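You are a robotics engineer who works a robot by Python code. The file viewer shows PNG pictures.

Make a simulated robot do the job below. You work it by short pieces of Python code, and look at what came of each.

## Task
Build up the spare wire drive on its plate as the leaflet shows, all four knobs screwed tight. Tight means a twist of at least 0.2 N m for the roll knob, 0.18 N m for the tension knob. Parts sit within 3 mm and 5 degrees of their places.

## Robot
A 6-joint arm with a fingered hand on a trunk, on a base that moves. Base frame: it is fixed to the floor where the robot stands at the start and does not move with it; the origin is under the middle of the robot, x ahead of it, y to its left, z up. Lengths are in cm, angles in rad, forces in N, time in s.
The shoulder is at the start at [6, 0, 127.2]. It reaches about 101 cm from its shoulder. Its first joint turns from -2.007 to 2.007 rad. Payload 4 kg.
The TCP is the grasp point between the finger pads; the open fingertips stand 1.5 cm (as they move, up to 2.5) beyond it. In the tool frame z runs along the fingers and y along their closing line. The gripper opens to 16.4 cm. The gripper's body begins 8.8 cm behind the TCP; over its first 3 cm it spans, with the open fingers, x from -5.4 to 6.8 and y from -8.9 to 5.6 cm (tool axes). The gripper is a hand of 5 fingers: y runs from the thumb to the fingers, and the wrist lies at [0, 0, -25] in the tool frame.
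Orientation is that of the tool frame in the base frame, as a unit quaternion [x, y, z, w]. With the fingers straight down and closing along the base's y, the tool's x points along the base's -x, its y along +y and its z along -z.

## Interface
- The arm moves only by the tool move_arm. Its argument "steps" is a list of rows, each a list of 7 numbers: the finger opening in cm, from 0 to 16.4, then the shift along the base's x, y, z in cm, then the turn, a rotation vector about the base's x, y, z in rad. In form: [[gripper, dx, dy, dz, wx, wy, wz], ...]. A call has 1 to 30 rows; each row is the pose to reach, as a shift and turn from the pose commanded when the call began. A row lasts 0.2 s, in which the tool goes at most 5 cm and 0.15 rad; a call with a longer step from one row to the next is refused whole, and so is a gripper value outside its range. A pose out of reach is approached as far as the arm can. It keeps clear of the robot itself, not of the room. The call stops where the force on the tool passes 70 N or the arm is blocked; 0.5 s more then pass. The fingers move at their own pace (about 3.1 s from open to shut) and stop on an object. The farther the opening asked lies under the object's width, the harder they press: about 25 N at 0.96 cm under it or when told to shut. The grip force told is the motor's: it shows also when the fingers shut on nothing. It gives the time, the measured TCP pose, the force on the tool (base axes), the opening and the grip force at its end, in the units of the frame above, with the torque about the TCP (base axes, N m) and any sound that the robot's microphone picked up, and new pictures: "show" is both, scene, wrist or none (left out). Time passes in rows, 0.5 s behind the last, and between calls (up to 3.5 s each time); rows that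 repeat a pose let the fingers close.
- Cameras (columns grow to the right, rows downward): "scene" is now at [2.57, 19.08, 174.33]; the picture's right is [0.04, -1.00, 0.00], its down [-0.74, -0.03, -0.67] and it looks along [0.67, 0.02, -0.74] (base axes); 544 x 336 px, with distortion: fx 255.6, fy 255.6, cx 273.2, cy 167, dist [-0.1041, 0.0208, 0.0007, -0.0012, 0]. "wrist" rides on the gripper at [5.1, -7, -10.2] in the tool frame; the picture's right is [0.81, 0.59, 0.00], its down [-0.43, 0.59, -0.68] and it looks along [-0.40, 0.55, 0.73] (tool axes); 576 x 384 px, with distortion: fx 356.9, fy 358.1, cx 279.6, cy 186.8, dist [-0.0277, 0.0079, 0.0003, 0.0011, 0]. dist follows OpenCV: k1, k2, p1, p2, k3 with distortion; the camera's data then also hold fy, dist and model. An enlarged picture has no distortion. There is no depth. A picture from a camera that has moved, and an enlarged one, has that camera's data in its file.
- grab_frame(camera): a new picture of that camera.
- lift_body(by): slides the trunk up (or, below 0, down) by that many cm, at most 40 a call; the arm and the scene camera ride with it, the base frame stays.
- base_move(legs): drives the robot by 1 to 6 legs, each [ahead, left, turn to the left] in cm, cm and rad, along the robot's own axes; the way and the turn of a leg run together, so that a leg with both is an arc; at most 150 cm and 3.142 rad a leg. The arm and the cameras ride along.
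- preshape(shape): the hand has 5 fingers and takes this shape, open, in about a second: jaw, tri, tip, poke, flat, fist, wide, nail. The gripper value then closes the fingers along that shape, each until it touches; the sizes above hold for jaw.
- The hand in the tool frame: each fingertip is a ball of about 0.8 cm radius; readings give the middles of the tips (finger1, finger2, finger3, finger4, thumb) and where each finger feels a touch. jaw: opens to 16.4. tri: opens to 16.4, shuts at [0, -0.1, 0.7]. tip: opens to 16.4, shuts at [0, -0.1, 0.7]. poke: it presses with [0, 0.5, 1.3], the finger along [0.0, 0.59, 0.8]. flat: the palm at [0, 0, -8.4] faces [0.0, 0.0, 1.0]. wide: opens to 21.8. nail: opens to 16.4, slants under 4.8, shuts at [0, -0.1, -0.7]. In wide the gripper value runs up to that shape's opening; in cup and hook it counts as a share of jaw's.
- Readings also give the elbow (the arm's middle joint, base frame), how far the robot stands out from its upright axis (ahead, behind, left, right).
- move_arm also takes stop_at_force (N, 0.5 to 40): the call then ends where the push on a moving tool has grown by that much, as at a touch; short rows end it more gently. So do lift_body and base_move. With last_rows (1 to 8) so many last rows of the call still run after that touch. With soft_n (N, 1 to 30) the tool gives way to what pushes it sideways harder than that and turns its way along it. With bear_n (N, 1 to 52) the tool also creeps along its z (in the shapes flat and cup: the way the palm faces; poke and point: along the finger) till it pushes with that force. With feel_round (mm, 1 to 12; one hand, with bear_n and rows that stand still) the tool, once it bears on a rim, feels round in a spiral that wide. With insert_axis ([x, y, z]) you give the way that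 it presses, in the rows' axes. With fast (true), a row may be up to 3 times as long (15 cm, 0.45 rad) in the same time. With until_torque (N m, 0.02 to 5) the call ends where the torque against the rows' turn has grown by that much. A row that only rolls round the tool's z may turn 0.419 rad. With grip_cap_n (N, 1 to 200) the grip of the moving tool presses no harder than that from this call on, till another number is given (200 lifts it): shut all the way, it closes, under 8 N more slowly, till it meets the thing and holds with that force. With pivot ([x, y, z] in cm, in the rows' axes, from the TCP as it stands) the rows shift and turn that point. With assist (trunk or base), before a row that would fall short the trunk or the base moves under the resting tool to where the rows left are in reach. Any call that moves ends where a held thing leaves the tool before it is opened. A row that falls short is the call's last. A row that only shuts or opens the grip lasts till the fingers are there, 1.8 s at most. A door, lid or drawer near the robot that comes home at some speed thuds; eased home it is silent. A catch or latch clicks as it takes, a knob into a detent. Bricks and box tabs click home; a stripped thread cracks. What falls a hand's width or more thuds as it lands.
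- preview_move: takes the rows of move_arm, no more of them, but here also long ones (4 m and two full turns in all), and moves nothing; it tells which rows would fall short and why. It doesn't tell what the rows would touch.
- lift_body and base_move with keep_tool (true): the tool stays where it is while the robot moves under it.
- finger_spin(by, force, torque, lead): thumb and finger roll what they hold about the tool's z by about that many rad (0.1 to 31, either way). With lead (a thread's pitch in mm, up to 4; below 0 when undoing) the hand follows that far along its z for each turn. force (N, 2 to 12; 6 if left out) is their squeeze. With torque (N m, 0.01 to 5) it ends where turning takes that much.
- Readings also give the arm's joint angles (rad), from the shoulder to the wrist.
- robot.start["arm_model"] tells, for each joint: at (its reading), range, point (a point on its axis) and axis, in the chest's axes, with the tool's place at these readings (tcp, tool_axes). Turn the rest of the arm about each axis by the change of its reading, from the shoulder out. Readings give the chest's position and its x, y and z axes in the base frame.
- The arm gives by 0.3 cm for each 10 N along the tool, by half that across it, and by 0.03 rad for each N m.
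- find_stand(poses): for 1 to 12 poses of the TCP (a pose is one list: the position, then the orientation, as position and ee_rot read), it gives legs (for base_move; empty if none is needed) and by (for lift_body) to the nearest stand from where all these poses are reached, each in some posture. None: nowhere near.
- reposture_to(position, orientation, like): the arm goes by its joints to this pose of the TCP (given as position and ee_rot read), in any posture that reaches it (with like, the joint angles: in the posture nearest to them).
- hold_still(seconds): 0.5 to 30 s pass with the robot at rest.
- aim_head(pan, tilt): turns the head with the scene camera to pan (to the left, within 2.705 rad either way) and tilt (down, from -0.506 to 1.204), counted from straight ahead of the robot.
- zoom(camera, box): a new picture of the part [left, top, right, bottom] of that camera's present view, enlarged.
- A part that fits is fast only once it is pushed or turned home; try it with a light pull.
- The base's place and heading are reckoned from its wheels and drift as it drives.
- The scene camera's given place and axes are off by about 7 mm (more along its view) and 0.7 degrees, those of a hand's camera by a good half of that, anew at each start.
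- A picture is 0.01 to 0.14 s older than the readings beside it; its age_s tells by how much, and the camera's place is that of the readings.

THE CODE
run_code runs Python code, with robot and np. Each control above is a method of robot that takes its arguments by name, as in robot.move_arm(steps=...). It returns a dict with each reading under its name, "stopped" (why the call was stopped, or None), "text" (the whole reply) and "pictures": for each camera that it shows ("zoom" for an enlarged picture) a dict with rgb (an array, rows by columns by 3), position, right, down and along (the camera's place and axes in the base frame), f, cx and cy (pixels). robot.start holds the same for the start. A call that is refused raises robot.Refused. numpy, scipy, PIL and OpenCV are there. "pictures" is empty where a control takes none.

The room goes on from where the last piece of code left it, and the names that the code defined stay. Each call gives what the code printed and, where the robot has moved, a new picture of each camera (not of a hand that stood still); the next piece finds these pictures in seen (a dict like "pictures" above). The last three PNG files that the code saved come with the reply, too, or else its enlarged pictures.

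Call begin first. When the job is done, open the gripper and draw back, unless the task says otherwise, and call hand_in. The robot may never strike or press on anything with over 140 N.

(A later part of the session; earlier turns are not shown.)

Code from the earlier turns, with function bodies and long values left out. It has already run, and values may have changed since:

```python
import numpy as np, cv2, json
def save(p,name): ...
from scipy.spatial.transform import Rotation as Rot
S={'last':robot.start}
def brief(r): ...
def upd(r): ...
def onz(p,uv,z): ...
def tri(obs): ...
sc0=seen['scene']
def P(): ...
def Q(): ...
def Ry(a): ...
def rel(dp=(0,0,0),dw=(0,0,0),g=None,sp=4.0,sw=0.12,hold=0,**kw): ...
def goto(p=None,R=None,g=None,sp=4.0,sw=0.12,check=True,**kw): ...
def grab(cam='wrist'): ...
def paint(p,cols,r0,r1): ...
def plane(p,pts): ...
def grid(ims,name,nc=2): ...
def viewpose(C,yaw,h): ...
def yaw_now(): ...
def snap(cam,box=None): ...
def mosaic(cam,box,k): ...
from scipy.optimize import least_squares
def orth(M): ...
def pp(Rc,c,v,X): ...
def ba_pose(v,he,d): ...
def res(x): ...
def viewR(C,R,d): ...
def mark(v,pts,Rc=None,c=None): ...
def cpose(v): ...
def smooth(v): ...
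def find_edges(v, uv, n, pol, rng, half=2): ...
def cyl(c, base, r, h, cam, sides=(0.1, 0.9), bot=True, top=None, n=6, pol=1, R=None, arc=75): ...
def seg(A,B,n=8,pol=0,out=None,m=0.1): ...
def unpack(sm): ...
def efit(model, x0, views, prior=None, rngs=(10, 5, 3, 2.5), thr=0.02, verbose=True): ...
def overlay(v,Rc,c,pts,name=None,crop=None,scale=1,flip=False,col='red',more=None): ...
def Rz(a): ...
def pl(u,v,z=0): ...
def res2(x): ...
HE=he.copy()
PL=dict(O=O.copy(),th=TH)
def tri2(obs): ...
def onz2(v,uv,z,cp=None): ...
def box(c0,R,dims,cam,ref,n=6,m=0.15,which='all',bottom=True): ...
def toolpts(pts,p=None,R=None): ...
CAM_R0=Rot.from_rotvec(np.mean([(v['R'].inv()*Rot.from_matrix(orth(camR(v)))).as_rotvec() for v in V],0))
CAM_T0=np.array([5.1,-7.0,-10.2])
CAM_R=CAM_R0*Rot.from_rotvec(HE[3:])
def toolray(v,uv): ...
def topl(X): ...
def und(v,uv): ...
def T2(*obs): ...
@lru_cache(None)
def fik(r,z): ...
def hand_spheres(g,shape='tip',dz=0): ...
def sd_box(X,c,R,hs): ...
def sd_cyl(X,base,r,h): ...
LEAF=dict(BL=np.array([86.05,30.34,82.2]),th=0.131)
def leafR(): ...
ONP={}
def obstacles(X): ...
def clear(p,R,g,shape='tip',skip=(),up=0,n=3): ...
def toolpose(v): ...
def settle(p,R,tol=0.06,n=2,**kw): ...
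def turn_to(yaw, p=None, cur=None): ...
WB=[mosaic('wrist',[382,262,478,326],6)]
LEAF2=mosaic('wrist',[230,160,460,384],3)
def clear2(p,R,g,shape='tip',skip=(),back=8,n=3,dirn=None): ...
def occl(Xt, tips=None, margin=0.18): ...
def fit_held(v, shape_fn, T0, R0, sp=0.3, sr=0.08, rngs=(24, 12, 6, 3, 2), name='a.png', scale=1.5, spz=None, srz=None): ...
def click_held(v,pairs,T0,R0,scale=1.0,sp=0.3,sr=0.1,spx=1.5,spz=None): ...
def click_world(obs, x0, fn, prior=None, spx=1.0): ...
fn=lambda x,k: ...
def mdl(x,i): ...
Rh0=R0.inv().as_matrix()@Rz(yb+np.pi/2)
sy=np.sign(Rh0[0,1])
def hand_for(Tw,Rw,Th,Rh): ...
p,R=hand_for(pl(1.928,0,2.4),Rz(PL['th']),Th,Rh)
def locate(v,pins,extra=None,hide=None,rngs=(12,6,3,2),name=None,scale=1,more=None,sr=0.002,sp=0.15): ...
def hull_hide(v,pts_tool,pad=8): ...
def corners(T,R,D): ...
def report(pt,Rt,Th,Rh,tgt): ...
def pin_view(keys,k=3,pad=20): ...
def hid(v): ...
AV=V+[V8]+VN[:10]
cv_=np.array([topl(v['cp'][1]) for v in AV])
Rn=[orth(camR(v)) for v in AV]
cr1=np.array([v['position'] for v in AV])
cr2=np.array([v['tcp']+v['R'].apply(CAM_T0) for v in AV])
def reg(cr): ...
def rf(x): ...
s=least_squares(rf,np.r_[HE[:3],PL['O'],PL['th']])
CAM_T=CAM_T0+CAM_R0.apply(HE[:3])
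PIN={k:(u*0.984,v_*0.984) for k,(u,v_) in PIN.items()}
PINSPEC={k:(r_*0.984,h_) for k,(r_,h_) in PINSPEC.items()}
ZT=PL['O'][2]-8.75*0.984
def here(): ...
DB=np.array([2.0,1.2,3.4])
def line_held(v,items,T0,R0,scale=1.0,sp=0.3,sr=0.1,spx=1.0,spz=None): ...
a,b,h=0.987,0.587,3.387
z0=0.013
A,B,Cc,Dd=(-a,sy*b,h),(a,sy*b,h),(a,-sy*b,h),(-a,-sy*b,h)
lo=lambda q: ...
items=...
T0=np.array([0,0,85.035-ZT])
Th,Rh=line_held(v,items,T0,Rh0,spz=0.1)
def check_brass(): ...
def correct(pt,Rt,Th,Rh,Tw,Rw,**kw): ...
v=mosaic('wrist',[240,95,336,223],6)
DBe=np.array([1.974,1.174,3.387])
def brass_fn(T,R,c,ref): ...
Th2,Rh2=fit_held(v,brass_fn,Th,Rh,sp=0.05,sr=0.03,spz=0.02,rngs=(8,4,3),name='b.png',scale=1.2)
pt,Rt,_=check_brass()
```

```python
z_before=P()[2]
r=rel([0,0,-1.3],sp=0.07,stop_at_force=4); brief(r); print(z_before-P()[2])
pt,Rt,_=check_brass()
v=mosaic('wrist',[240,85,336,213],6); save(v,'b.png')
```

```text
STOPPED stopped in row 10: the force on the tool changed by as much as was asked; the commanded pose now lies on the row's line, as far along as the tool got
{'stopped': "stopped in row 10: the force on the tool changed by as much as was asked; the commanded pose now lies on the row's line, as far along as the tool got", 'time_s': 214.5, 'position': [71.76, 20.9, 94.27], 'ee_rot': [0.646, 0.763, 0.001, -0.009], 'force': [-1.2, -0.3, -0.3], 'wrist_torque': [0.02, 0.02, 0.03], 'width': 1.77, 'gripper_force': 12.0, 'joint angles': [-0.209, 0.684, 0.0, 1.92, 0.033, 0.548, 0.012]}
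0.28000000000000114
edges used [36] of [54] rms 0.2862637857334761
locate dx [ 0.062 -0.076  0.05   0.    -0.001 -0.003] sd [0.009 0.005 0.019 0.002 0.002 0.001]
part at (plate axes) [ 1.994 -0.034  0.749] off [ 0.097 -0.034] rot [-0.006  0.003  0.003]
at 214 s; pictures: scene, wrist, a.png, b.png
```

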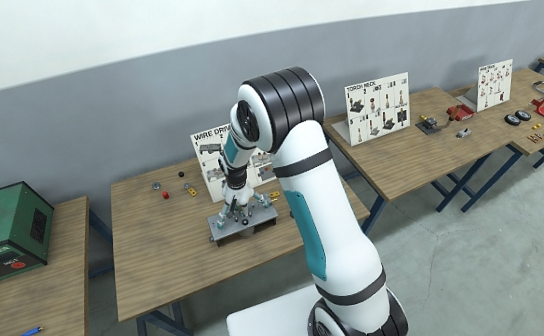

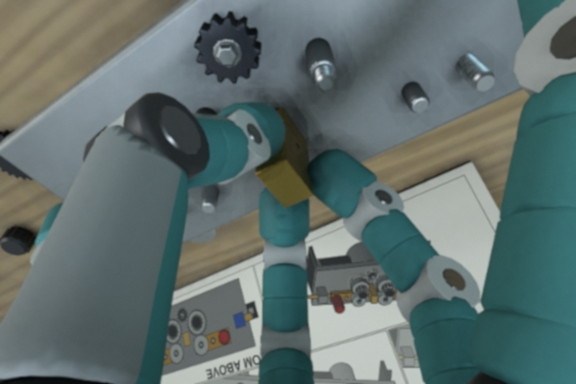

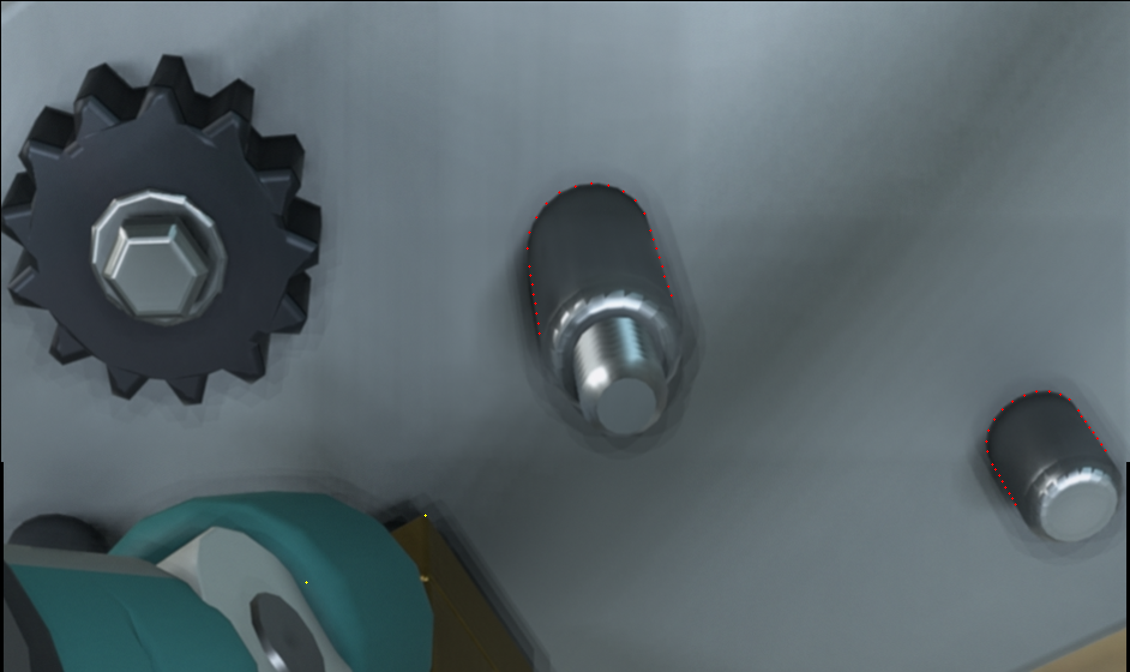

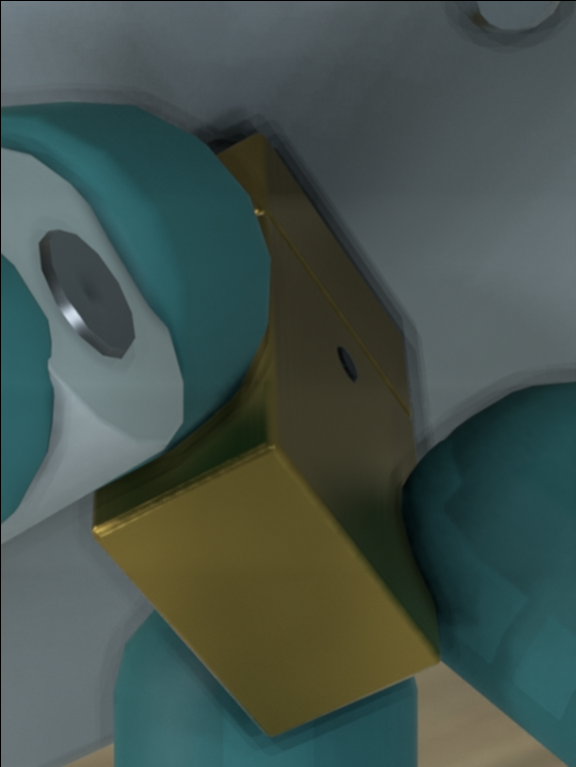

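```python
def plv(u,v,z=0): return Rz(PL['th'])@np.array([u,v,z],float)
r=rel(plv(-0.08,0.02,0.08),hold=1)
r=upd(robot.move_arm(steps=[[S['g'],0,0,0,0,0,0]]*10,bear_n=8,feel_round=2,insert_axis=[0,0,-1])); print(r['text'])
pt,Rt,_=check_brass()
v=mosaic('wrist',[240,85,336,213],6); save(v,'b.png')
```

```text
time_s: 217.5
position: [71.79, 21.03, 93.47]
ee_rot: [0.646, 0.763, 0.001, -0.009]
force: [-1.5, 0.8, 1.5]
mean force: [0.68, 0.31, 3.68]
wrist_torque: [0.0, 0.01, 0.01]
width: 1.83
gripper_force: 11.7
shape: tip
fingertips: [[8.91, -2.88, 0.5], [1.02, 1.4, 0.58], [-1.04, 1.48, 0.69], [-8.91, -2.89, 0.5], [-0.03, -1.56, 0.58]]
touch: [-, [0.47, 1.0, 0.57], [-0.73, 0.88, 0.61], -, [0.02, -1.03, 0.74]]
joint angles: [-0.209, 0.702, 0.0, 1.916, 0.035, 0.532, 0.012]
elbow: [48.83, 15.57, 151.73]
joints allow a turn about the tool's z of: [2.967, -2.967]
the tool went since the first touch: [0.06, 0.03, 0.0]
trunk travel left (down, up): [-80.0, 19.0]
robot x, y, heading: [17.86, 10.4, -0.004]
stands out: [60.1, 33.0, 30.8, 30.8]
chest position: [17.95, 10.41, 127.07]
chest axes: [[1.0, -0.0026, -0.0014], [0.0026, 1.0, -0.0013], [0.0014, 0.0013, 1.0]]
head pan, tilt: [-0.349, 0.848]
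heard: snap
stopped in row 9: it sank and bears again, or is held from two sides; the commanded pose is now the measured one
edges used [35] of [54] rms 0.33511780455196155
locate dx [ 0.13  -0.079  0.033  0.    -0.    -0.002] sd [0.008 0.005 0.018 0.002 0.002 0.001]
part at (plate axes) [ 1.928 -0.003 -0.042] off [ 0.031 -0.003] rot [-0.007  0.001  0.003]
at 218 s; pictures: scene, wrist, a.png, b.png
```

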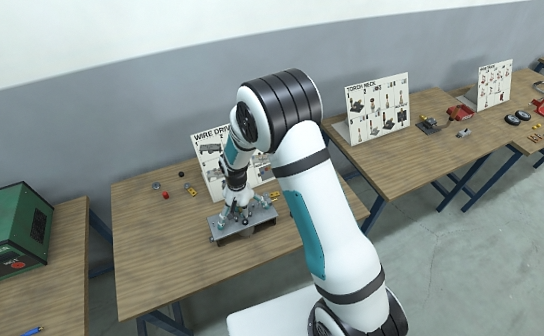

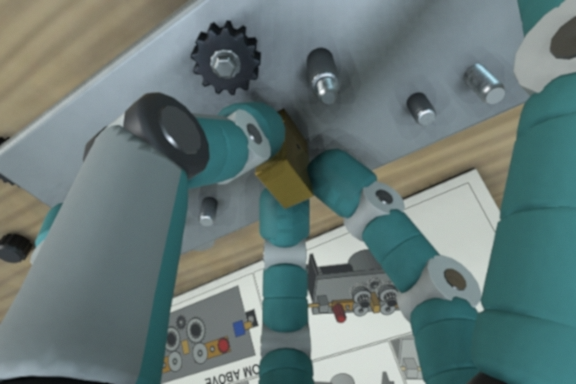

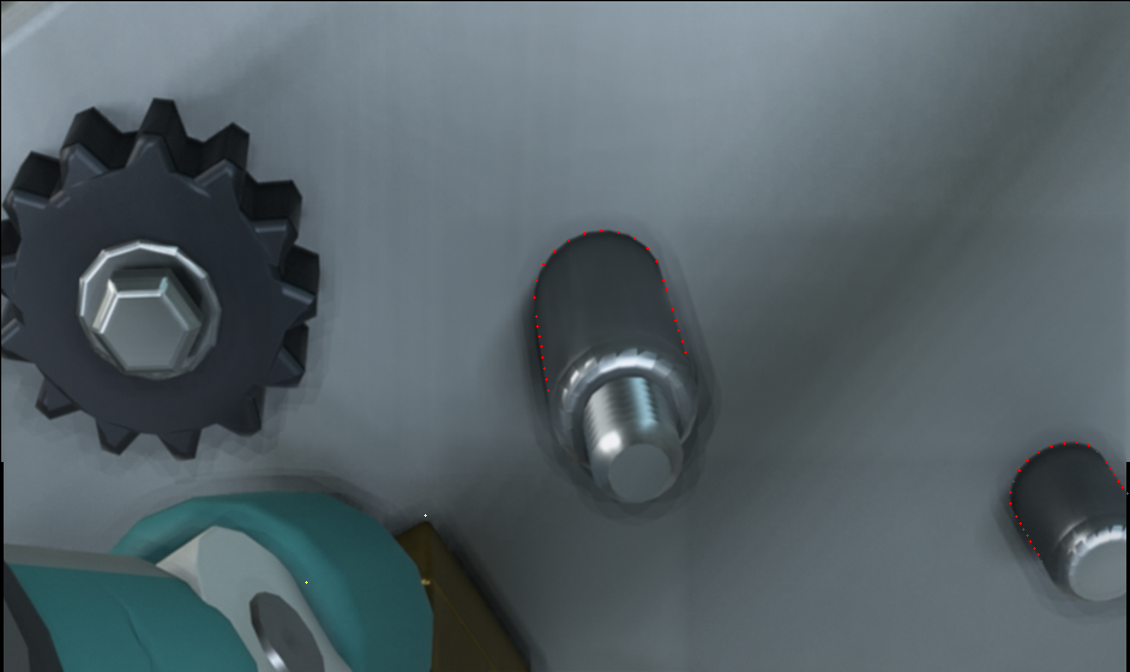

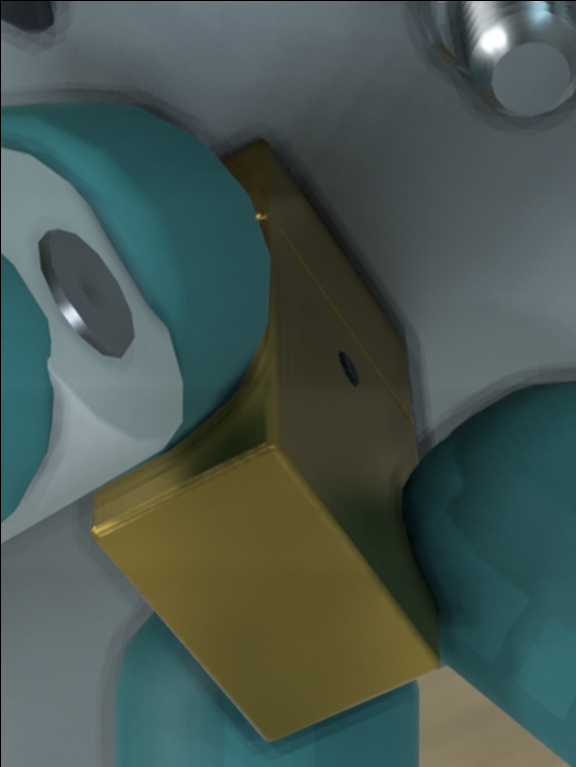

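```python
r=upd(robot.hold_still(seconds=1)); print(r['mean force'])
r=rel([0,0,0.13],hold=4); print(r['mean force'],r['position'],r.get('heard'))
r=rel([0,0,-0.12],hold=2); print(r['mean force'])
r=rel(g=3.2,hold=3); brief(r)
r=rel([0,0,6],sp=1.5,hold=1)
ONP['brass']=('box',1.897,0,0,2.0,1.2,3.4)
v=mosaic('wrist',[195,0,430,140],3)
pt,Rt=locate(v,['shL','pL'],name='a.png',scale=1.2,more=lambda pt,Rt:[(corners(pl(1.897,0,0),Rz(PL['th']),DB),'yellow')],sp=0.07)
```

```text
[-1.37, 0.69, 1.94]
[-0.25, -0.63, -2.04] [71.85, 20.94, 93.63] None
[0.59, -1.67, 1.73]
{'stopped': None, 'time_s': 222.9, 'position': [71.72, 20.97, 93.28], 'ee_rot': [0.646, 0.763, 0.001, -0.009], 'force': [0.2, 0.3, -0.7], 'wrist_torque': [0.0, 0.04, 0.01], 'width': 3.15, 'gripper_force': 0.0, 'joint angles': [-0.211, 0.702, 0.0, 1.92, 0.033, 0.529, 0.014]}
edges used [38] of [54] rms 0.2137704795196877
locate dx [-0.015  0.093 -0.057  0.     0.    -0.001] sd [0.018 0.015 0.029 0.002 0.002 0.001]
at 224 s; pictures: scene, wrist, a.png
```

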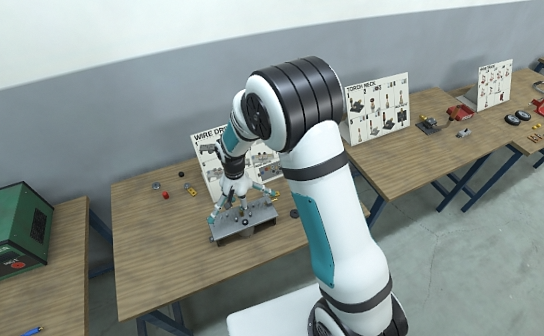

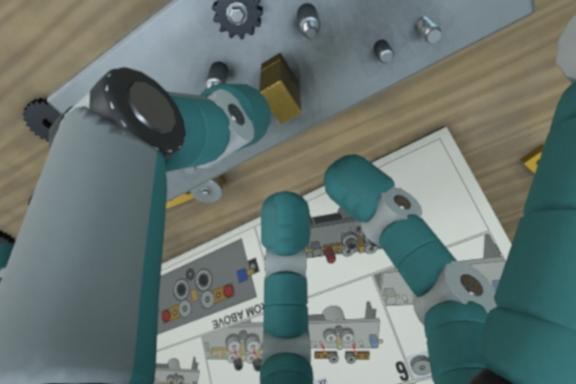

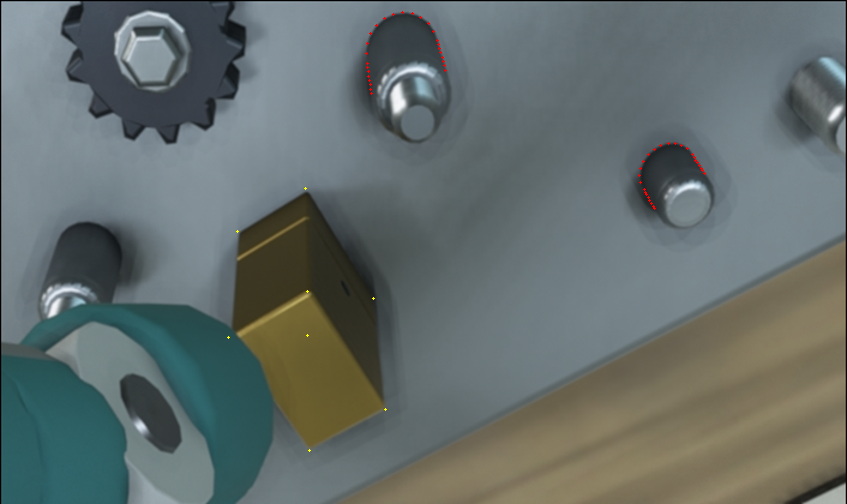

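```python
r=goto([70,21,112],g=16.4); r=turn_to(-0.9,[70,21,118])
Ru=Rot.from_rotvec([0,-1.15,0])*Ry(-0.9)
r=goto([80,21,140],Ru); brief(r)
WS=[]
for y,a_ in[(42,-0.45),(0,0.4)]:
    r=goto([80,y,142],Rot.from_rotvec([0,0,a_*0.6])*Ru,hold=2); brief(r); WS.append(mosaic('wrist',[100,100,560,384],2))
save(WS[0],'a.png');save(WS[1],'b.png')
```

```text
{'stopped': None, 'time_s': 230.4, 'position': [79.61, 20.86, 139.8], 'ee_rot': [0.369, 0.755, 0.239, 0.486], 'force': [-0.1, -0.7, -1.1], 'wrist_torque': [0.0, 0.01, -0.02], 'width': 16.31, 'gripper_force': 0.1, 'joint angles': [-0.309, -0.223, 0.0, 2.196, -1.431, 0.278, 0.894]}
{'stopped': None, 'time_s': 232.4, 'position': [80.39, 42.03, 142.03], 'ee_rot': [0.461, 0.7, 0.168, 0.519], 'force': [-0.5, -0.1, -0.3], 'wrist_torque': [0.0, 0.0, 0.01], 'width': 16.31, 'gripper_force': 0.0, 'joint angles': [-0.829, 0.215, 0.0, 1.662, -1.26, 1.021, 1.014]}
{'stopped': None, 'time_s': 237.6, 'position': [79.9, -0.08, 142.48], 'ee_rot': [0.27, 0.795, 0.294, 0.457], 'force': [0.1, 0.3, -0.3], 'wrist_torque': [0.02, -0.01, 0.02], 'width': 16.31, 'gripper_force': 0.1, 'joint angles': [0.429, -0.164, 0.0, 2.079, 1.323, 0.628, -2.255]}
at 238 s; pictures: scene, wrist, a.png, b.png
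```

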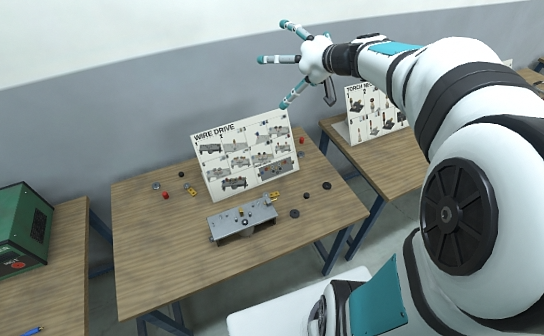

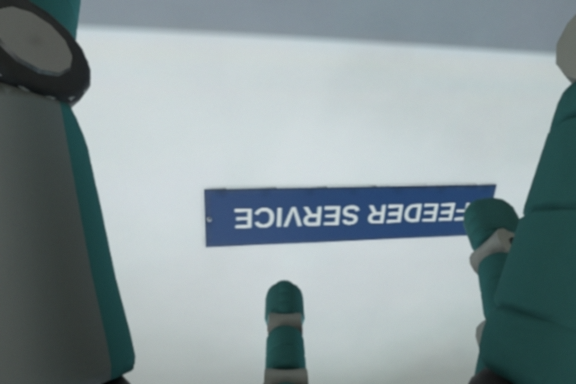

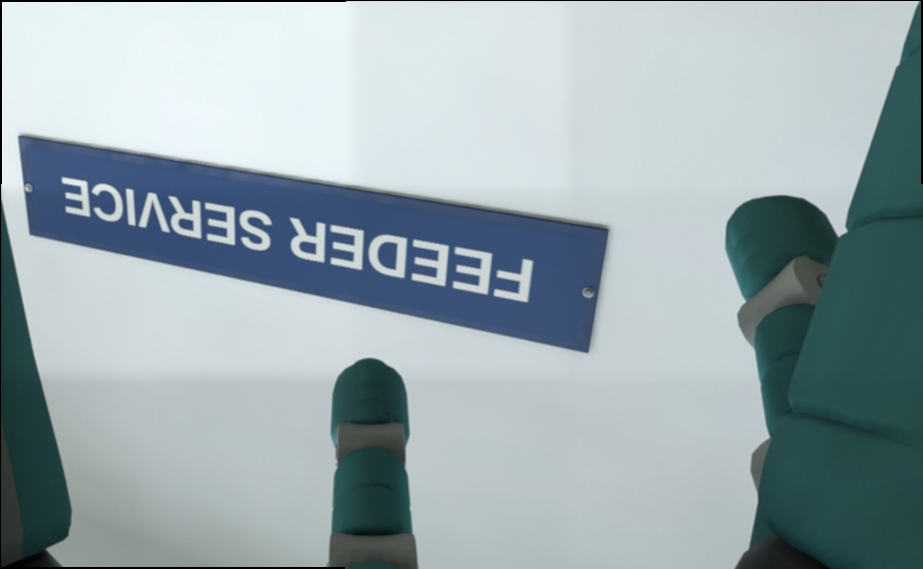

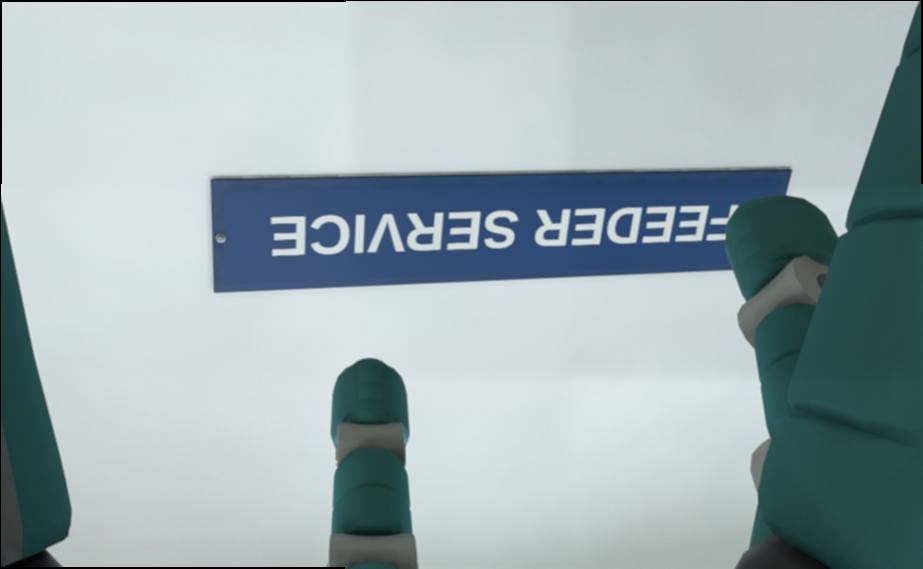

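```python
for a_,b_ in [((19,137),(211,180)),((29,235),(214,293)),((609,230),(791,170))]: print(T2((WS[0],a_),(WS[1],b_)))
for uv in [(455,548),(685,402)]: print('rear edge',onz2(LEAF2,uv,ZT))
print('blue',onz2(WB[0],(303,251),ZT+2.6),onz2(WB[0],(278,102),ZT))
r=goto([80,15,138],Ru); r=goto([72,15,120],Ry(-0.9))
r=turn_to(-3.3,[70,30,112]); r=goto([66,36,110],Rot.from_rotvec([0,0.45,0])*Ry(-3.75),hold=1); brief(r)
WR=snap('wrist')
r=upd(robot.aim_head(pan=0.7,tilt=1.2)); sD=snap('scene')
```

```text
(array([121.86 ,  -0.486, 157.165]), array([0.017, 0.017]))
(array([121.679,  -0.504, 166.966]), array([0.049, 0.049]))
(array([117.163,  51.204, 157.085]), array([0.048, 0.048]))
rear edge [118.062   9.078  81.886]
rear edge [117.151  24.761  81.886]
blue [111.774  24.541  84.486] [111.22   25.522  81.886]
would fall short: row 4 (row 4: the arm can't take that pose from this posture; short by 3.1 cm and 0.052 rad; another posture of the arm reaches the last pose; with assist the robot looks for a place from which the rows are in reach)
fingertips at the last pose, as now bent (base frame): [[75.0, 21.8, 129.2], [81.6, 23.7, 139.8], [84.4, 15.5, 145.7], [80.7, 4.0, 142.0], [77.8, 9.6, 131.0]]
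Traceback (most recent call last):
  File "code58", line 5, in <module>
    r=goto([80,15,138],Ru); r=goto([72,15,120],Ry(-0.9))
  File "code8", line 24, in goto
    if not t.startswith('every row is in reach'): print(t); raise RuntimeError('reach')
                                                            ^^^^^^^^^^^^^^^^^^^^^^^^^^^
RuntimeError: reach
at 238 s; pictures: scene, wrist
```

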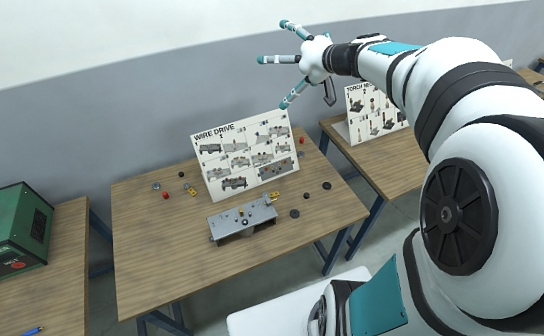

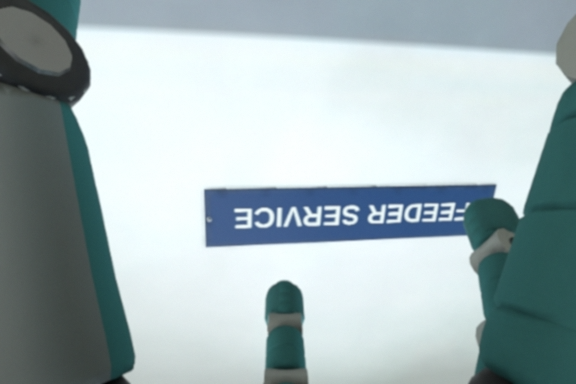

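```python
r=goto([76,0,128],Rot.from_rotvec([0,-0.3,0])*Ry(-0.7)); brief(r)
r=goto([72,15,118],Ry(-0.9)); brief(r)
r=turn_to(-3.3,[70,30,112]); r=goto([64,36,108],Rot.from_rotvec([0,0.35,0])*Ry(-3.75),hold=1); brief(r)
WR=snap('wrist')
r=upd(robot.aim_head(pan=0.7,tilt=1.2)); sD=snap('scene')
```

```text
{'stopped': None, 'time_s': 239.8, 'position': [75.99, 0.11, 127.91], 'ee_rot': [0.342, 0.928, 0.048, 0.142], 'force': [1.1, -0.2, -0.1], 'wrist_torque': [0.0, 0.01, -0.02], 'width': 16.31, 'gripper_force': 0.0, 'joint angles': [0.216, 0.079, 0.0, 1.845, 0.073, 0.925, -1.122]}
{'stopped': None, 'time_s': 241.3, 'position': [72.38, 14.96, 117.68], 'ee_rot': [0.434, 0.901, 0.0, -0.002], 'force': [-0.2, 0.9, -0.6], 'wrist_torque': [0.03, -0.01, -0.01], 'width': 16.31, 'gripper_force': 0.1, 'joint angles': [-0.094, 0.241, 0.0, 1.876, 0.007, 1.026, -0.583]}
{'stopped': None, 'time_s': 248.2, 'position': [63.72, 35.87, 107.95], 'ee_rot': [0.939, -0.295, -0.168, 0.055], 'force': [0.3, 0.8, -0.3], 'wrist_torque': [0.0, -0.02, -0.04], 'width': 16.31, 'gripper_force': 0.0, 'joint angles': [-0.487, 0.553, 0.0, 1.735, 0.173, 1.176, 2.573]}
at 250 s; pictures: scene, wrist
```

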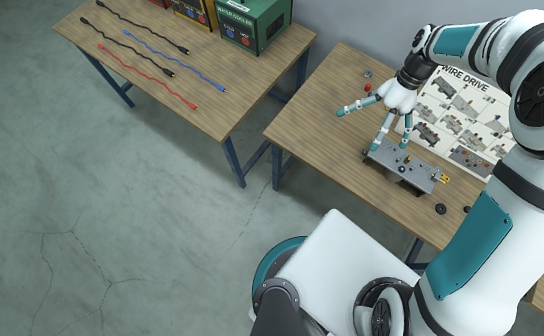

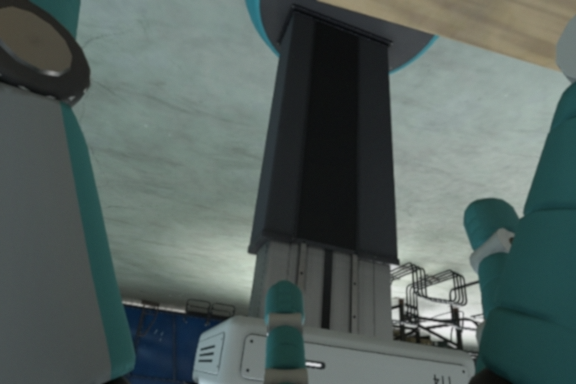

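```python
def onx(v,uv,x):
    Rc,o=cpose(v); uv=und(v,uv); d=Rc@np.array([(uv[0]-v['cx'])/v['f'],(uv[1]-v['cy'])/v['f'],1]); return o+d*(x-o[0])/d[0]
print('chest bottom',onx(WR,(300,324),33),onx(WR,(232,317),33),'column foot',onz2(WR,und(WR,(340,22)),20),onz2(WR,und(WR,(340,22)),30))
print('legs',onz(sD,(276,190),0),onz(sD,(243,187),0),'corner',onz(sD,(263,134),ZT),onz(sD,(413,262),0), onz(sc0,(207,283),0),onz(sc0,(345,277),0))
cs=[onz2(WB[0],u,ZT) for u in [(231,99),(324,104),(198,148)]]; print(cs)
fn=lambda x,k: x[:3]+Rz(x[3])@(np.array(k)*x[4:7]*[.5,.5,1])
x=click_world([(WB[0],[((-1,1,0),(231,99)),((1,1,0),(324,104)),((-1,-1,0),(198,148)),((-1,1,1),(273,225)),((1,1,1),(371,229)),((1,-1,1),(335,278)),((-1,-1,1),(237,271))])],[111.8,24.5,ZT,0,2,1.8,2.6],fn,prior=lambda x:np.array([(x[2]-ZT)/0.02]))
BLU=x.copy()
```

```text
chest bottom [ 33.     23.607 108.481] [ 33.     31.702 108.912] column foot [10.355  9.978 20.   ] [17.168 13.064 30.   ]
legs [55.43  62.865  0.   ] [42.254 81.947  0.   ] corner [51.269 67.258 81.886] [ 75.17  -37.904   0.   ] [53.765 64.66   0.   ] [ 60.901 -27.528   0.   ]
[array([110.323,  25.146,  81.886]), array([112.077,  25.916,  81.886]), array([111.038,  23.481,  81.886])]
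fit [111.564  24.706  81.886   0.414   1.943   1.803   2.739] res [-0.6 -0.   0.7  0.1  0.2 -0.2 -0.3 -0.3  0.6  0.6 -1.2 -1.3  0.7  1.1
  0. ]
at 250 s; pictures: none, as the robot has not moved
```

```python
v=LEAF2; w0_=onz2(v,(455,334),ZT+0.4); w1_=onz2(v,(232,280),ZT+0.4); print(w0_,w1_,'BL',onz2(v,(74,52),ZT+0.6))
Rc,o=cpose(v); nrm=Rz(0.131)@[0,1,0]
for uv in[(450,500),(443,650)]:
    d=Rc@np.array([(uv[0]-v['cx'])/v['f'],(uv[1]-v['cy'])/v['f'],1]); print(o+d*((w0_-o)@nrm)/(d@nrm))
LEAF['BL']=np.array([85.8,30.17,82.3])
_obs0=obstacles
def obstacles(X):
    o=_obs0(X); o['wall']=((119.7-0.091*(X[:,1]-24.5))-X[:,0])*0.996
    q=(X-LEAF['BL'])@Rz(LEAF['th'])   # prop: prism behind the board
    o['prop']=np.max([q[:,1]+8.0,-34.8-q[:,1],(q[:,0]-18.6)*0.96+q[:,2]*0.2,(q[:,2]*0.5-q[:,0]*0.866)],0)
    return o
def arm_clear(p,R,base,zs):
    w=np.array(p)+R.apply([0,0,-25]); sh=np.array([base[0]+6*np.cos(base[2]),base[1]+6*np.sin(base[2]),zs]); d=w-sh; L=np.linalg.norm(d)
    if L>75.5: return None
    a=(35.45**2-40.65**2+L*L)/(2*L); h=np.sqrt(35.45**2-a*a); e=d/L; up=np.array([0,0,1.])-e*e[2]; up/=np.linalg.norm(up); el=sh+e*a+up*h
    s=np.linspace(0,1,30); Xs=w+(el-w)*s[:,None]; rad=4.6+2.2*s; o=obstacles(Xs)
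    return round(L,1),sorted([(round(float((d-rad).min()),1),k) for k,d in o.items()])[:2]
for sh,yaw in [('jaw',BLU[3]+np.pi-2*np.pi),('jaw',BLU[3]-np.pi/2),('tip',BLU[3]-np.pi/2)]:
    p=np.r_[BLU[:2],ZT+1.9+0.7]; print(sh,yaw,clear(p,Ry(yaw),4.2,sh,up=0,n=4),clear(p,Ry(yaw),4.2,sh,up=28,n=4))
for base in [(38,28,0),(42,25,0),(45,22,0)]:
    for zs in(127,135,143): print(base,zs,arm_clear(p,Ry(0),base,zs),arm_clear(p+[0,0,28],Ry(0),base,zs))
```

```text
[104.951  24.386  82.286] [95.733 23.141 82.286] BL [85.874 30.294 82.486]
[103.081  24.14   89.112]
[101.694  23.957  93.871]
jaw -2.7275329935593917 [(0.57, 'prop', 'f4'), (1.1, 'table', 'f1'), (2.2, 'leafbase', 'f4'), (2.26, 'wall', 'f2')] [(0.57, 'prop', 'f4'), (1.1, 'table', 'f1'), (2.2, 'leafbase', 'f4'), (2.26, 'wall', 'f2')]
jaw -1.1567366667644952 [(0.3, 'prop', 'cam'), (1.1, 'table', 'f1'), (1.45, 'wall', 'f3'), (2.3, 'leafbase', 'th')] [(-1.4, 'leaflet', 'cam'), (0.3, 'prop', 'cam'), (1.1, 'table', 'f1'), (1.45, 'wall', 'f3')]
tip -1.1567366667644952 [(0.3, 'prop', 'cam'), (1.1, 'table', 'f2'), (1.45, 'wall', 'f3'), (2.3, 'leafbase', 'th')] [(-1.4, 'leaflet', 'cam'), (0.3, 'prop', 'cam'), (1.1, 'table', 'f2'), (1.45, 'wall', 'f3')]
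(38, 28, 0) 127 (np.float64(69.9), [(-1.0, 'prop'), (2.1, 'leaflet')]) (np.float64(68.5), [(3.5, 'wall'), (7.3, 'prop')])
(38, 28, 0) 135 (np.float64(72.3), [(-0.8, 'prop'), (2.2, 'leaflet')]) (np.float64(67.7), [(3.5, 'wall'), (7.7, 'prop')])
(38, 28, 0) 143 (np.float64(75.5), [(-1.4, 'prop'), (1.7, 'leaflet')]) (np.float64(67.9), [(3.5, 'wall'), (8.0, 'prop')])
(42, 25, 0) 127 (np.float64(65.9), [(-0.9, 'prop'), (2.9, 'leaflet')]) (np.float64(64.4), [(3.5, 'wall'), (7.5, 'prop')])
(42, 25, 0) 135 (np.float64(68.5), [(-0.4, 'prop'), (3.1, 'leaflet')]) (np.float64(63.6), [(3.5, 'wall'), (8.0, 'prop')])
(42, 25, 0) 143 (np.float64(71.9), [(-0.4, 'prop'), (3.1, 'leaflet')]) (np.float64(63.8), [(3.5, 'wall'), (8.0, 'prop')])
(45, 22, 0) 127 (np.float64(63.1), [(-0.1, 'prop'), (3.3, 'leaflet')]) (np.float64(61.5), [(3.5, 'wall'), (7.6, 'prop')])
(45, 22, 0) 135 (np.float64(65.8), [(-0.2, 'prop'), (3.5, 'wall')]) (np.float64(60.7), [(3.5, 'wall'), (8.1, 'prop')])
(45, 22, 0) 143 (np.float64(69.3), [(-0.1, 'prop'), (3.5, 'wall')]) (np.float64(60.9), [(3.5, 'wall'), (8.0, 'prop')])
at 250 s; pictures: none, as the robot has not moved
```

```python
def obstacles(X):
    o=_obs0(X); o['wall']=((WALL[0]-0.091*(X[:,1]-WALL[1]))-X[:,0])*0.996
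    q=(X-LEAF['BL'])@Rz(LEAF['th'])
    o['prop']=np.max([q[:,1]+8.2,-34.8-q[:,1],(q[:,0]-18.25)*0.962+q[:,2]*0.272,(q[:,2]*0.5-q[:,0]*0.866),q[:,2]-21.5],0)
    return o
WALL=np.array([119.7,24.5])
yb=BLU[3]-np.pi
r=goto([66,30,114],Ry(-3.3)); r=goto([66,28,116],Ry(yb))
r=upd(robot.preshape(shape='jaw')); r=rel(g=6.0,hold=2)
r=upd(robot.lift_body(by=7)); brief(r)
r=upd(robot.base_move(legs=[[12,13.6,0],[12,0,0]])); brief(r); print(r['robot x, y, heading'],r['chest position'])
r=upd(robot.aim_head(pan=0.1,tilt=0.95))
p=np.array([109,45,100]); print(clear(p,Ry(yb),6,'jaw',up=20),arm_clear(p,Ry(yb),r['robot x, y, heading'],r['chest position'][2]))
r=goto([107,46,122],Ry(yb)); brief(r)
```

```text
{'stopped': None, 'time_s': 257.5, 'position': [66.0, 27.96, 123.0], 'ee_rot': [0.979, 0.204, -0.001, -0.002], 'force': [0.4, -0.3, -0.4], 'wrist_torque': [0.02, -0.02, 0.0], 'width': 6.03, 'gripper_force': 0.0, 'joint angles': [-0.394, 0.187, 0.0, 1.997, 0.003, 0.958, 1.548]}
{'stopped': None, 'time_s': 259.9, 'position': [90.68, 41.21, 122.91], 'ee_rot': [0.979, 0.203, -0.002, 0.0], 'force': [0.2, 0.1, 0.5], 'wrist_torque': [0.03, 0.11, 0.01], 'width': 6.03, 'gripper_force': 0.0, 'joint angles': [-0.398, 0.178, 0.0, 2.004, 0.0, 0.962, 1.555]}
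[41.89, 23.74, -0.005] [42.73, 23.82, 134.21]
[(2.53, 'wall', 'f2'), (8.31, 'leaflet', 'f3'), (12.8, 'prop', 'f3')] (np.float64(65.3), [(4.2, 'wall'), (16.6, 'prop')])
{'stopped': None, 'time_s': 262.8, 'position': [107.03, 46.1, 122.13], 'ee_rot': [0.979, 0.202, -0.003, 0.0], 'force': [0.5, 0.7, 0.0], 'wrist_torque': [0.0, -0.02, 0.02], 'width': 6.03, 'gripper_force': 0.0, 'joint angles': [-0.368, 0.642, 0.0, 1.342, 0.0, 1.161, 1.525]}
at 263 s; pictures: scene, wrist
```

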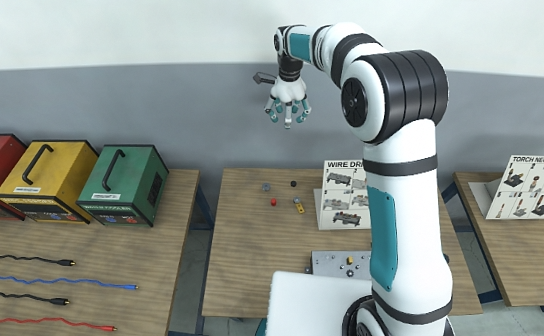

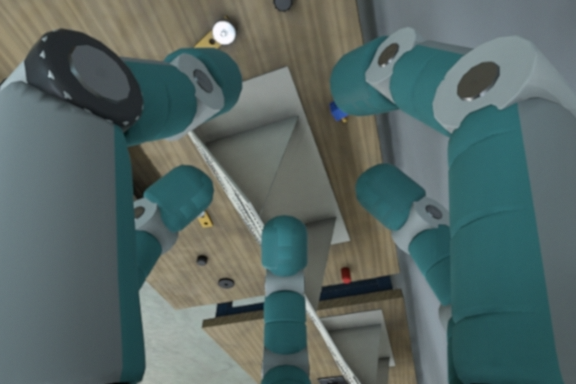

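```python
r=goto([108.5,38,100],Ry(yb),sp=2,stop_at_force=6); brief(r)
def look(Xw,k=4,w=None):
    s_=snap('wrist'); u=pp(*cpose(s_),s_,np.array(Xw))[0]; w=w or (288/k,192/k)
    return mosaic('wrist',[u[0]-w[0],u[1]-w[1],u[0]+w[0],u[1]+w[1]],k)
W=[look(BLU[:3]+[0,0,1.3],5)]
r=goto([110,33,92],Ry(yb),sp=2,stop_at_force=4); brief(r)
W.append(look(BLU[:3]+[0,0,1.3],4))
DU=np.array([2.0,1.8,2.7])
grid([overlay(v,*cpose(v),corners(BLU[:3],Rz(BLU[3]),DU)) for v in W],'a.png')
```

```text
{'stopped': None, 'time_s': 272.6, 'position': [108.65, 37.9, 100.04], 'ee_rot': [0.978, 0.206, 0.001, -0.001], 'force': [-0.1, 0.2, 0.3], 'wrist_torque': [0.01, 0.01, 0.03], 'width': 6.03, 'gripper_force': 0.0, 'joint angles': [-0.236, 0.948, 0.0, 1.424, 0.009, 0.764, 1.379]}
{'stopped': None, 'time_s': 276.9, 'position': [109.69, 33.03, 91.89], 'ee_rot': [0.979, 0.206, 0.001, -0.001], 'force': [0.6, -1.1, 0.0], 'wrist_torque': [0.01, 0.0, 0.02], 'width': 6.03, 'gripper_force': 0.2, 'joint angles': [-0.154, 1.117, 0.0, 1.342, 0.009, 0.679, 1.295]}
at 277 s; pictures: scene, wrist, a.png
```

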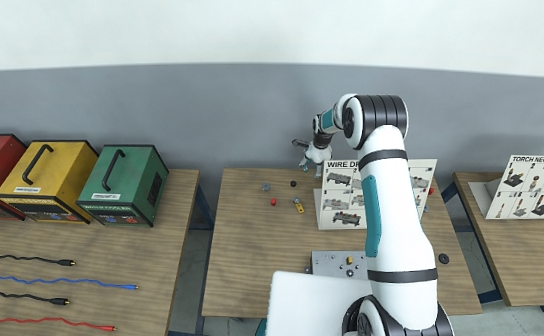

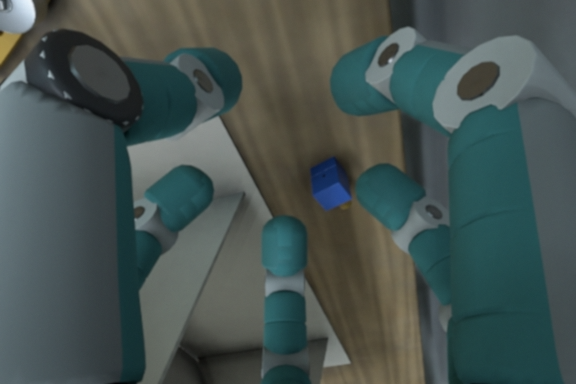

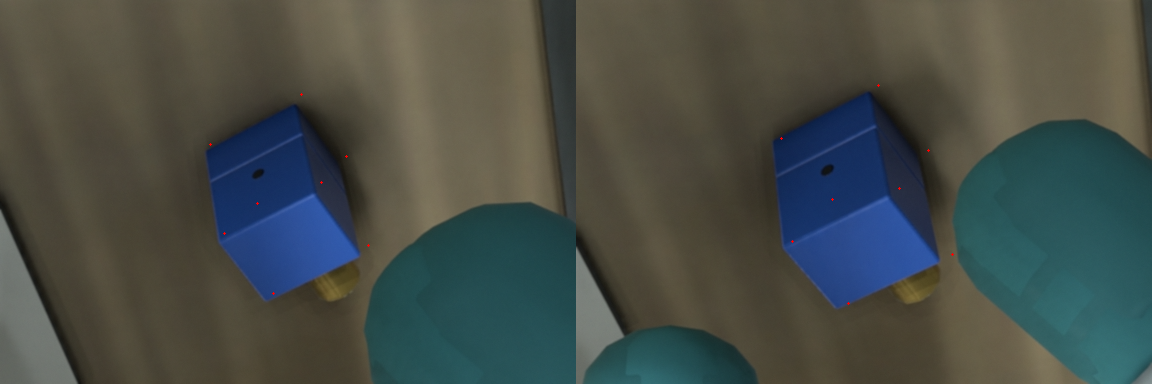

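```python
x=click_world([(W[0],[((-1,1,0),(206,151)),((1,1,0),(297,105)),((-1,1,1),(220,242)),((1,1,1),(313,194)),((1,-1,1),(360,256)),((-1,-1,1),(265,301))]),
 (W[1],[((-1,1,0),(773-576,142)),((1,1,0),(869-576,93)),((-1,1,1),(784-576,246)),((1,1,1),(887-576,196)),((1,-1,1),(940-576,261)),((-1,-1,1),(836-576,309))])],BLU,fn,prior=lambda x:np.array([(x[2]-ZT)/0.05]))
BLU=x.copy(); yb=BLU[3]-np.pi
wv=snap('wrist'); print('rib corner',onz2(wv,und(wv,(245,192)),ZT+0.4),'base corner',onz2(wv,und(wv,(219,116)),ZT+0.4))
r=goto([BLU[0],BLU[1],89.5],Ry(yb),g=4.6,sp=1.5,stop_at_force=4); brief(r)
W=[look(BLU[:3]+[0,0,1.3],4)]
overlay(W[0],*cpose(W[0]),corners(BLU[:3],Rz(BLU[3]),BLU[4:]),'a.png');
```

```text
fit [111.391  24.519  81.823   0.39    1.958   1.783   2.715] res [-2.2 -0.6 -3.7 -1.6 -2.6 -2.5 -0.1 -2.3 -2.2 -1.6 -0.8 -1.6  1.4  1.7
  1.5  1.5  1.3  1.9  3.3  1.7  0.6  2.3  2.3  0.5 -1.3]
rib corner [105.097  24.229  82.286] base corner [105.271  30.776  82.286]
{'stopped': None, 'time_s': 281.0, 'position': [111.38, 24.43, 89.7], 'ee_rot': [0.98, 0.198, -0.002, 0.003], 'force': [-0.4, -0.4, 1.1], 'wrist_torque': [-0.03, 0.0, -0.03], 'width': 4.56, 'gripper_force': 0.1, 'joint angles': [-0.019, 1.194, 0.0, 1.255, -0.007, 0.691, 1.19]}
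at 281 s; pictures: scene, wrist, a.png
```

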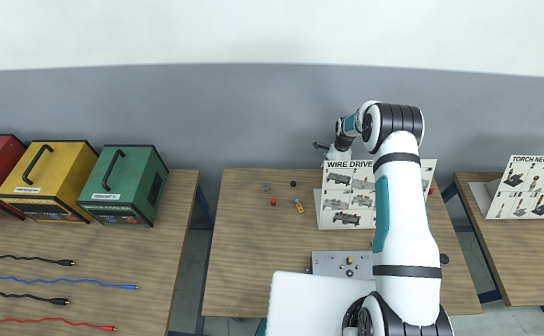

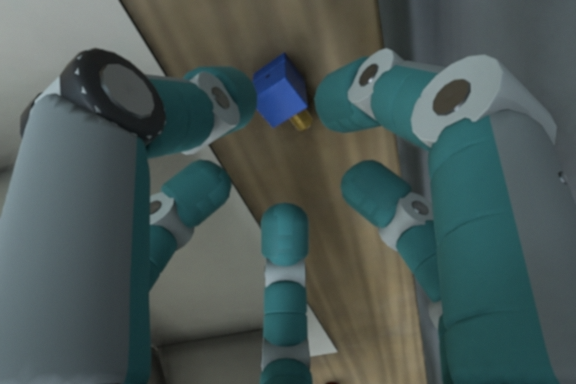

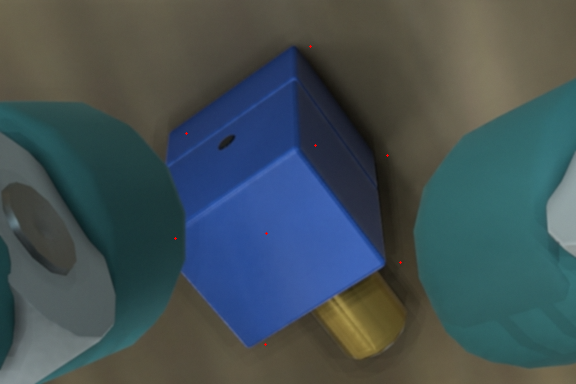

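```python
x=click_world([(W[0],[((-1,1,0),(170,131)),((1,1,0),(293,46)),((1,1,1),(298,151)),((1,-1,1),(385,263)),((-1,-1,1),(249,348)),((1,-1,0),(373,153))])],BLU,fn,prior=lambda x:np.r_[(x[2]-ZT)/0.03,(x[4:]-BLU[4:])/0.02])
q,Rt=toolpose(W[0]); pg=np.r_[x[:2],ZT+1.95+0.7]
r=rel(pg-q+[0,0,2],sp=1,stop_at_force=4)
r=rel([0,0,-2],g=4.2,sp=0.5,stop_at_force=3); brief(r); q,Rt=here(); print(q-pg)
save(look(x[:3]+[0,0,1.5],3),'a.png')
```

```text
fit [111.208  24.609  81.903   0.394   1.956   1.768   2.771] res [ 0.7  2.3  1.4 -0.2 -0.9 -3.1 -0.5  0.9  0.2 -1.1 -0.7  1.5  0.5 -0.1
 -0.8  2.8]
{'stopped': None, 'time_s': 283.8, 'position': [111.4, 24.57, 84.44], 'ee_rot': [0.98, 0.198, -0.002, 0.003], 'force': [0.5, 0.9, 0.3], 'wrist_torque': [0.01, -0.01, -0.01], 'width': 4.13, 'gripper_force': 0.1, 'joint angles': [-0.023, 1.318, 0.0, 1.162, -0.007, 0.66, 1.196]}
[ 0.219 -0.007 -0.02 ]
at 284 s; pictures: scene, wrist, a.png
```

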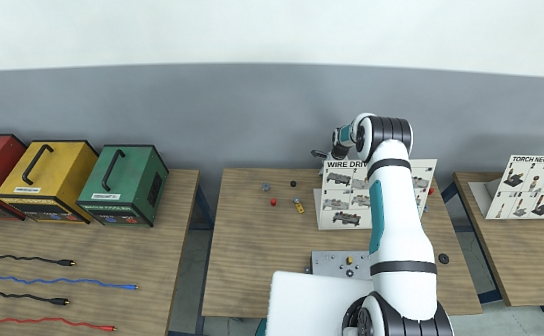

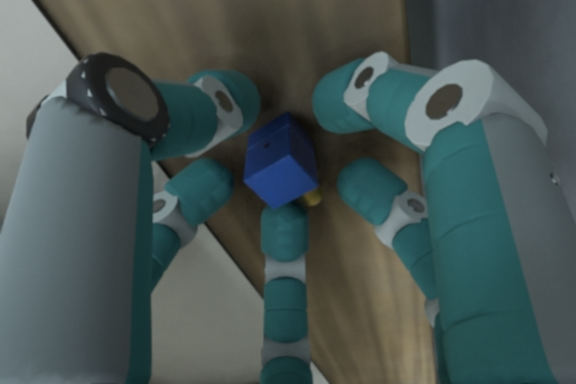

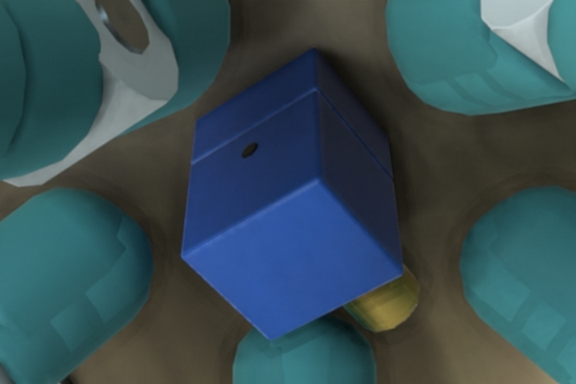

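```python
r=rel([-0.2,0,0],hold=1,stop_at_force=3)
r=rel(g=1.0,hold=5,grip_cap_n=10); print(r['width'],r['gripper_force'],r['fingertips'],r['touch'])
q0,R0=here()
r=rel([0.3,0,4.5],sp=0.8); brief(r)
r=goto([109.5,42,92],sp=2,stop_at_force=5); brief(r); print(r['touch'])
save(mosaic('wrist',[190,90,382,218],3),'a.png')
```

```text
1.85 10.5 [[1.58, -0.54, 0.62], [1.08, 1.25, 0.55], [-1.13, 1.33, 0.73], [-1.49, -0.37, 0.6], [-0.08, -1.6, 0.67]] [[1.03, -0.48, 0.6], [0.71, 1.01, 0.7], [-0.77, 0.95, 0.77], [-1.04, -0.4, 0.66], [0.08, -1.04, 0.59]]
{'stopped': None, 'time_s': 288.1, 'position': [111.45, 24.46, 88.8], 'ee_rot': [0.98, 0.198, -0.001, 0.003], 'force': [0.6, 0.0, 0.0], 'wrist_torque': [0.0, 0.02, -0.01], 'width': 1.9, 'gripper_force': 10.3, 'joint angles': [-0.021, 1.216, 0.0, 1.239, -0.007, 0.684, 1.192]}
{'stopped': None, 'time_s': 295.7, 'position': [109.4, 42.1, 92.02], 'ee_rot': [0.98, 0.198, -0.002, 0.003], 'force': [-0.3, -0.1, 1.0], 'wrist_torque': [-0.01, -0.03, 0.0], 'width': 1.84, 'gripper_force': 10.0, 'joint angles': [-0.298, 1.159, 0.0, 1.25, -0.007, 0.733, 1.47]}
[[0.95, -0.49, 0.64], [0.66, 1.05, 0.73], [-0.6, 1.15, 0.78], [-1.01, -0.5, 0.51], [0.0, -1.11, 0.61]]
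at 296 s; pictures: scene, wrist, a.png
```

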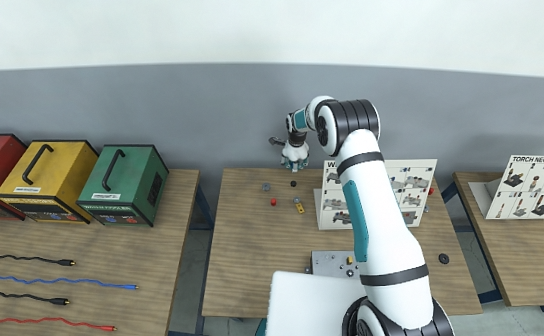

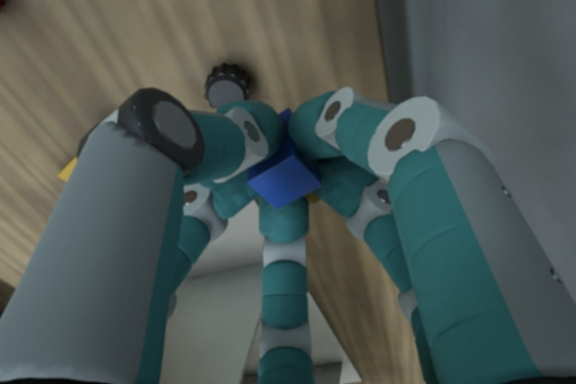

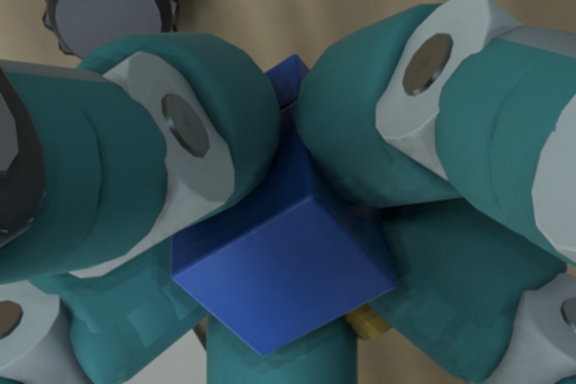

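```python
r=goto([105,46,112],sp=3); r=goto([88,40,118],sp=3)
r=upd(robot.base_move(legs=[[-12,0,0],[-11,-13.6,0]])); brief(r); print(r['robot x, y, heading'])
r=upd(robot.lift_body(by=-7))
r=upd(robot.aim_head(pan=-0.1,tilt=1.0))
yp=PL['th']; print(clear(pl(1.897,10.81,2.65),Ry(yp),3.2,'jaw',up=3))
r=turn_to(-0.85,pl(-6,2,13)); r=rel(hold=2)
v=mosaic('wrist',[150,0,440,130],3); 
overlay(v,*cpose(v),[pl(*PIN[k],z) for k,z in [('shL',2.775),('shR',2.775),('pL',1.25),('pR',1.25),('b1',.83),('b2',.83),('sL',1.73),('sR',1.73)]],'a.png',scale=1.3);
```

```text
{'stopped': None, 'time_s': 302.4, 'position': [65.11, 25.64, 118.1], 'ee_rot': [0.981, 0.193, -0.001, 0.003], 'force': [-0.6, -0.4, -0.8], 'wrist_torque': [0.03, 0.02, 0.02], 'width': 1.83, 'gripper_force': 10.2, 'joint angles': [-0.387, 0.192, 0.0, 2.133, -0.005, 0.819, 1.557]}
[19.18, 10.35, -0.012]
[(0.56, 'sL', 'th'), (1.15, 'plate', 'f1'), (1.25, 'b1', 'f1')]
at 309 s; pictures: scene, wrist, a.png
```

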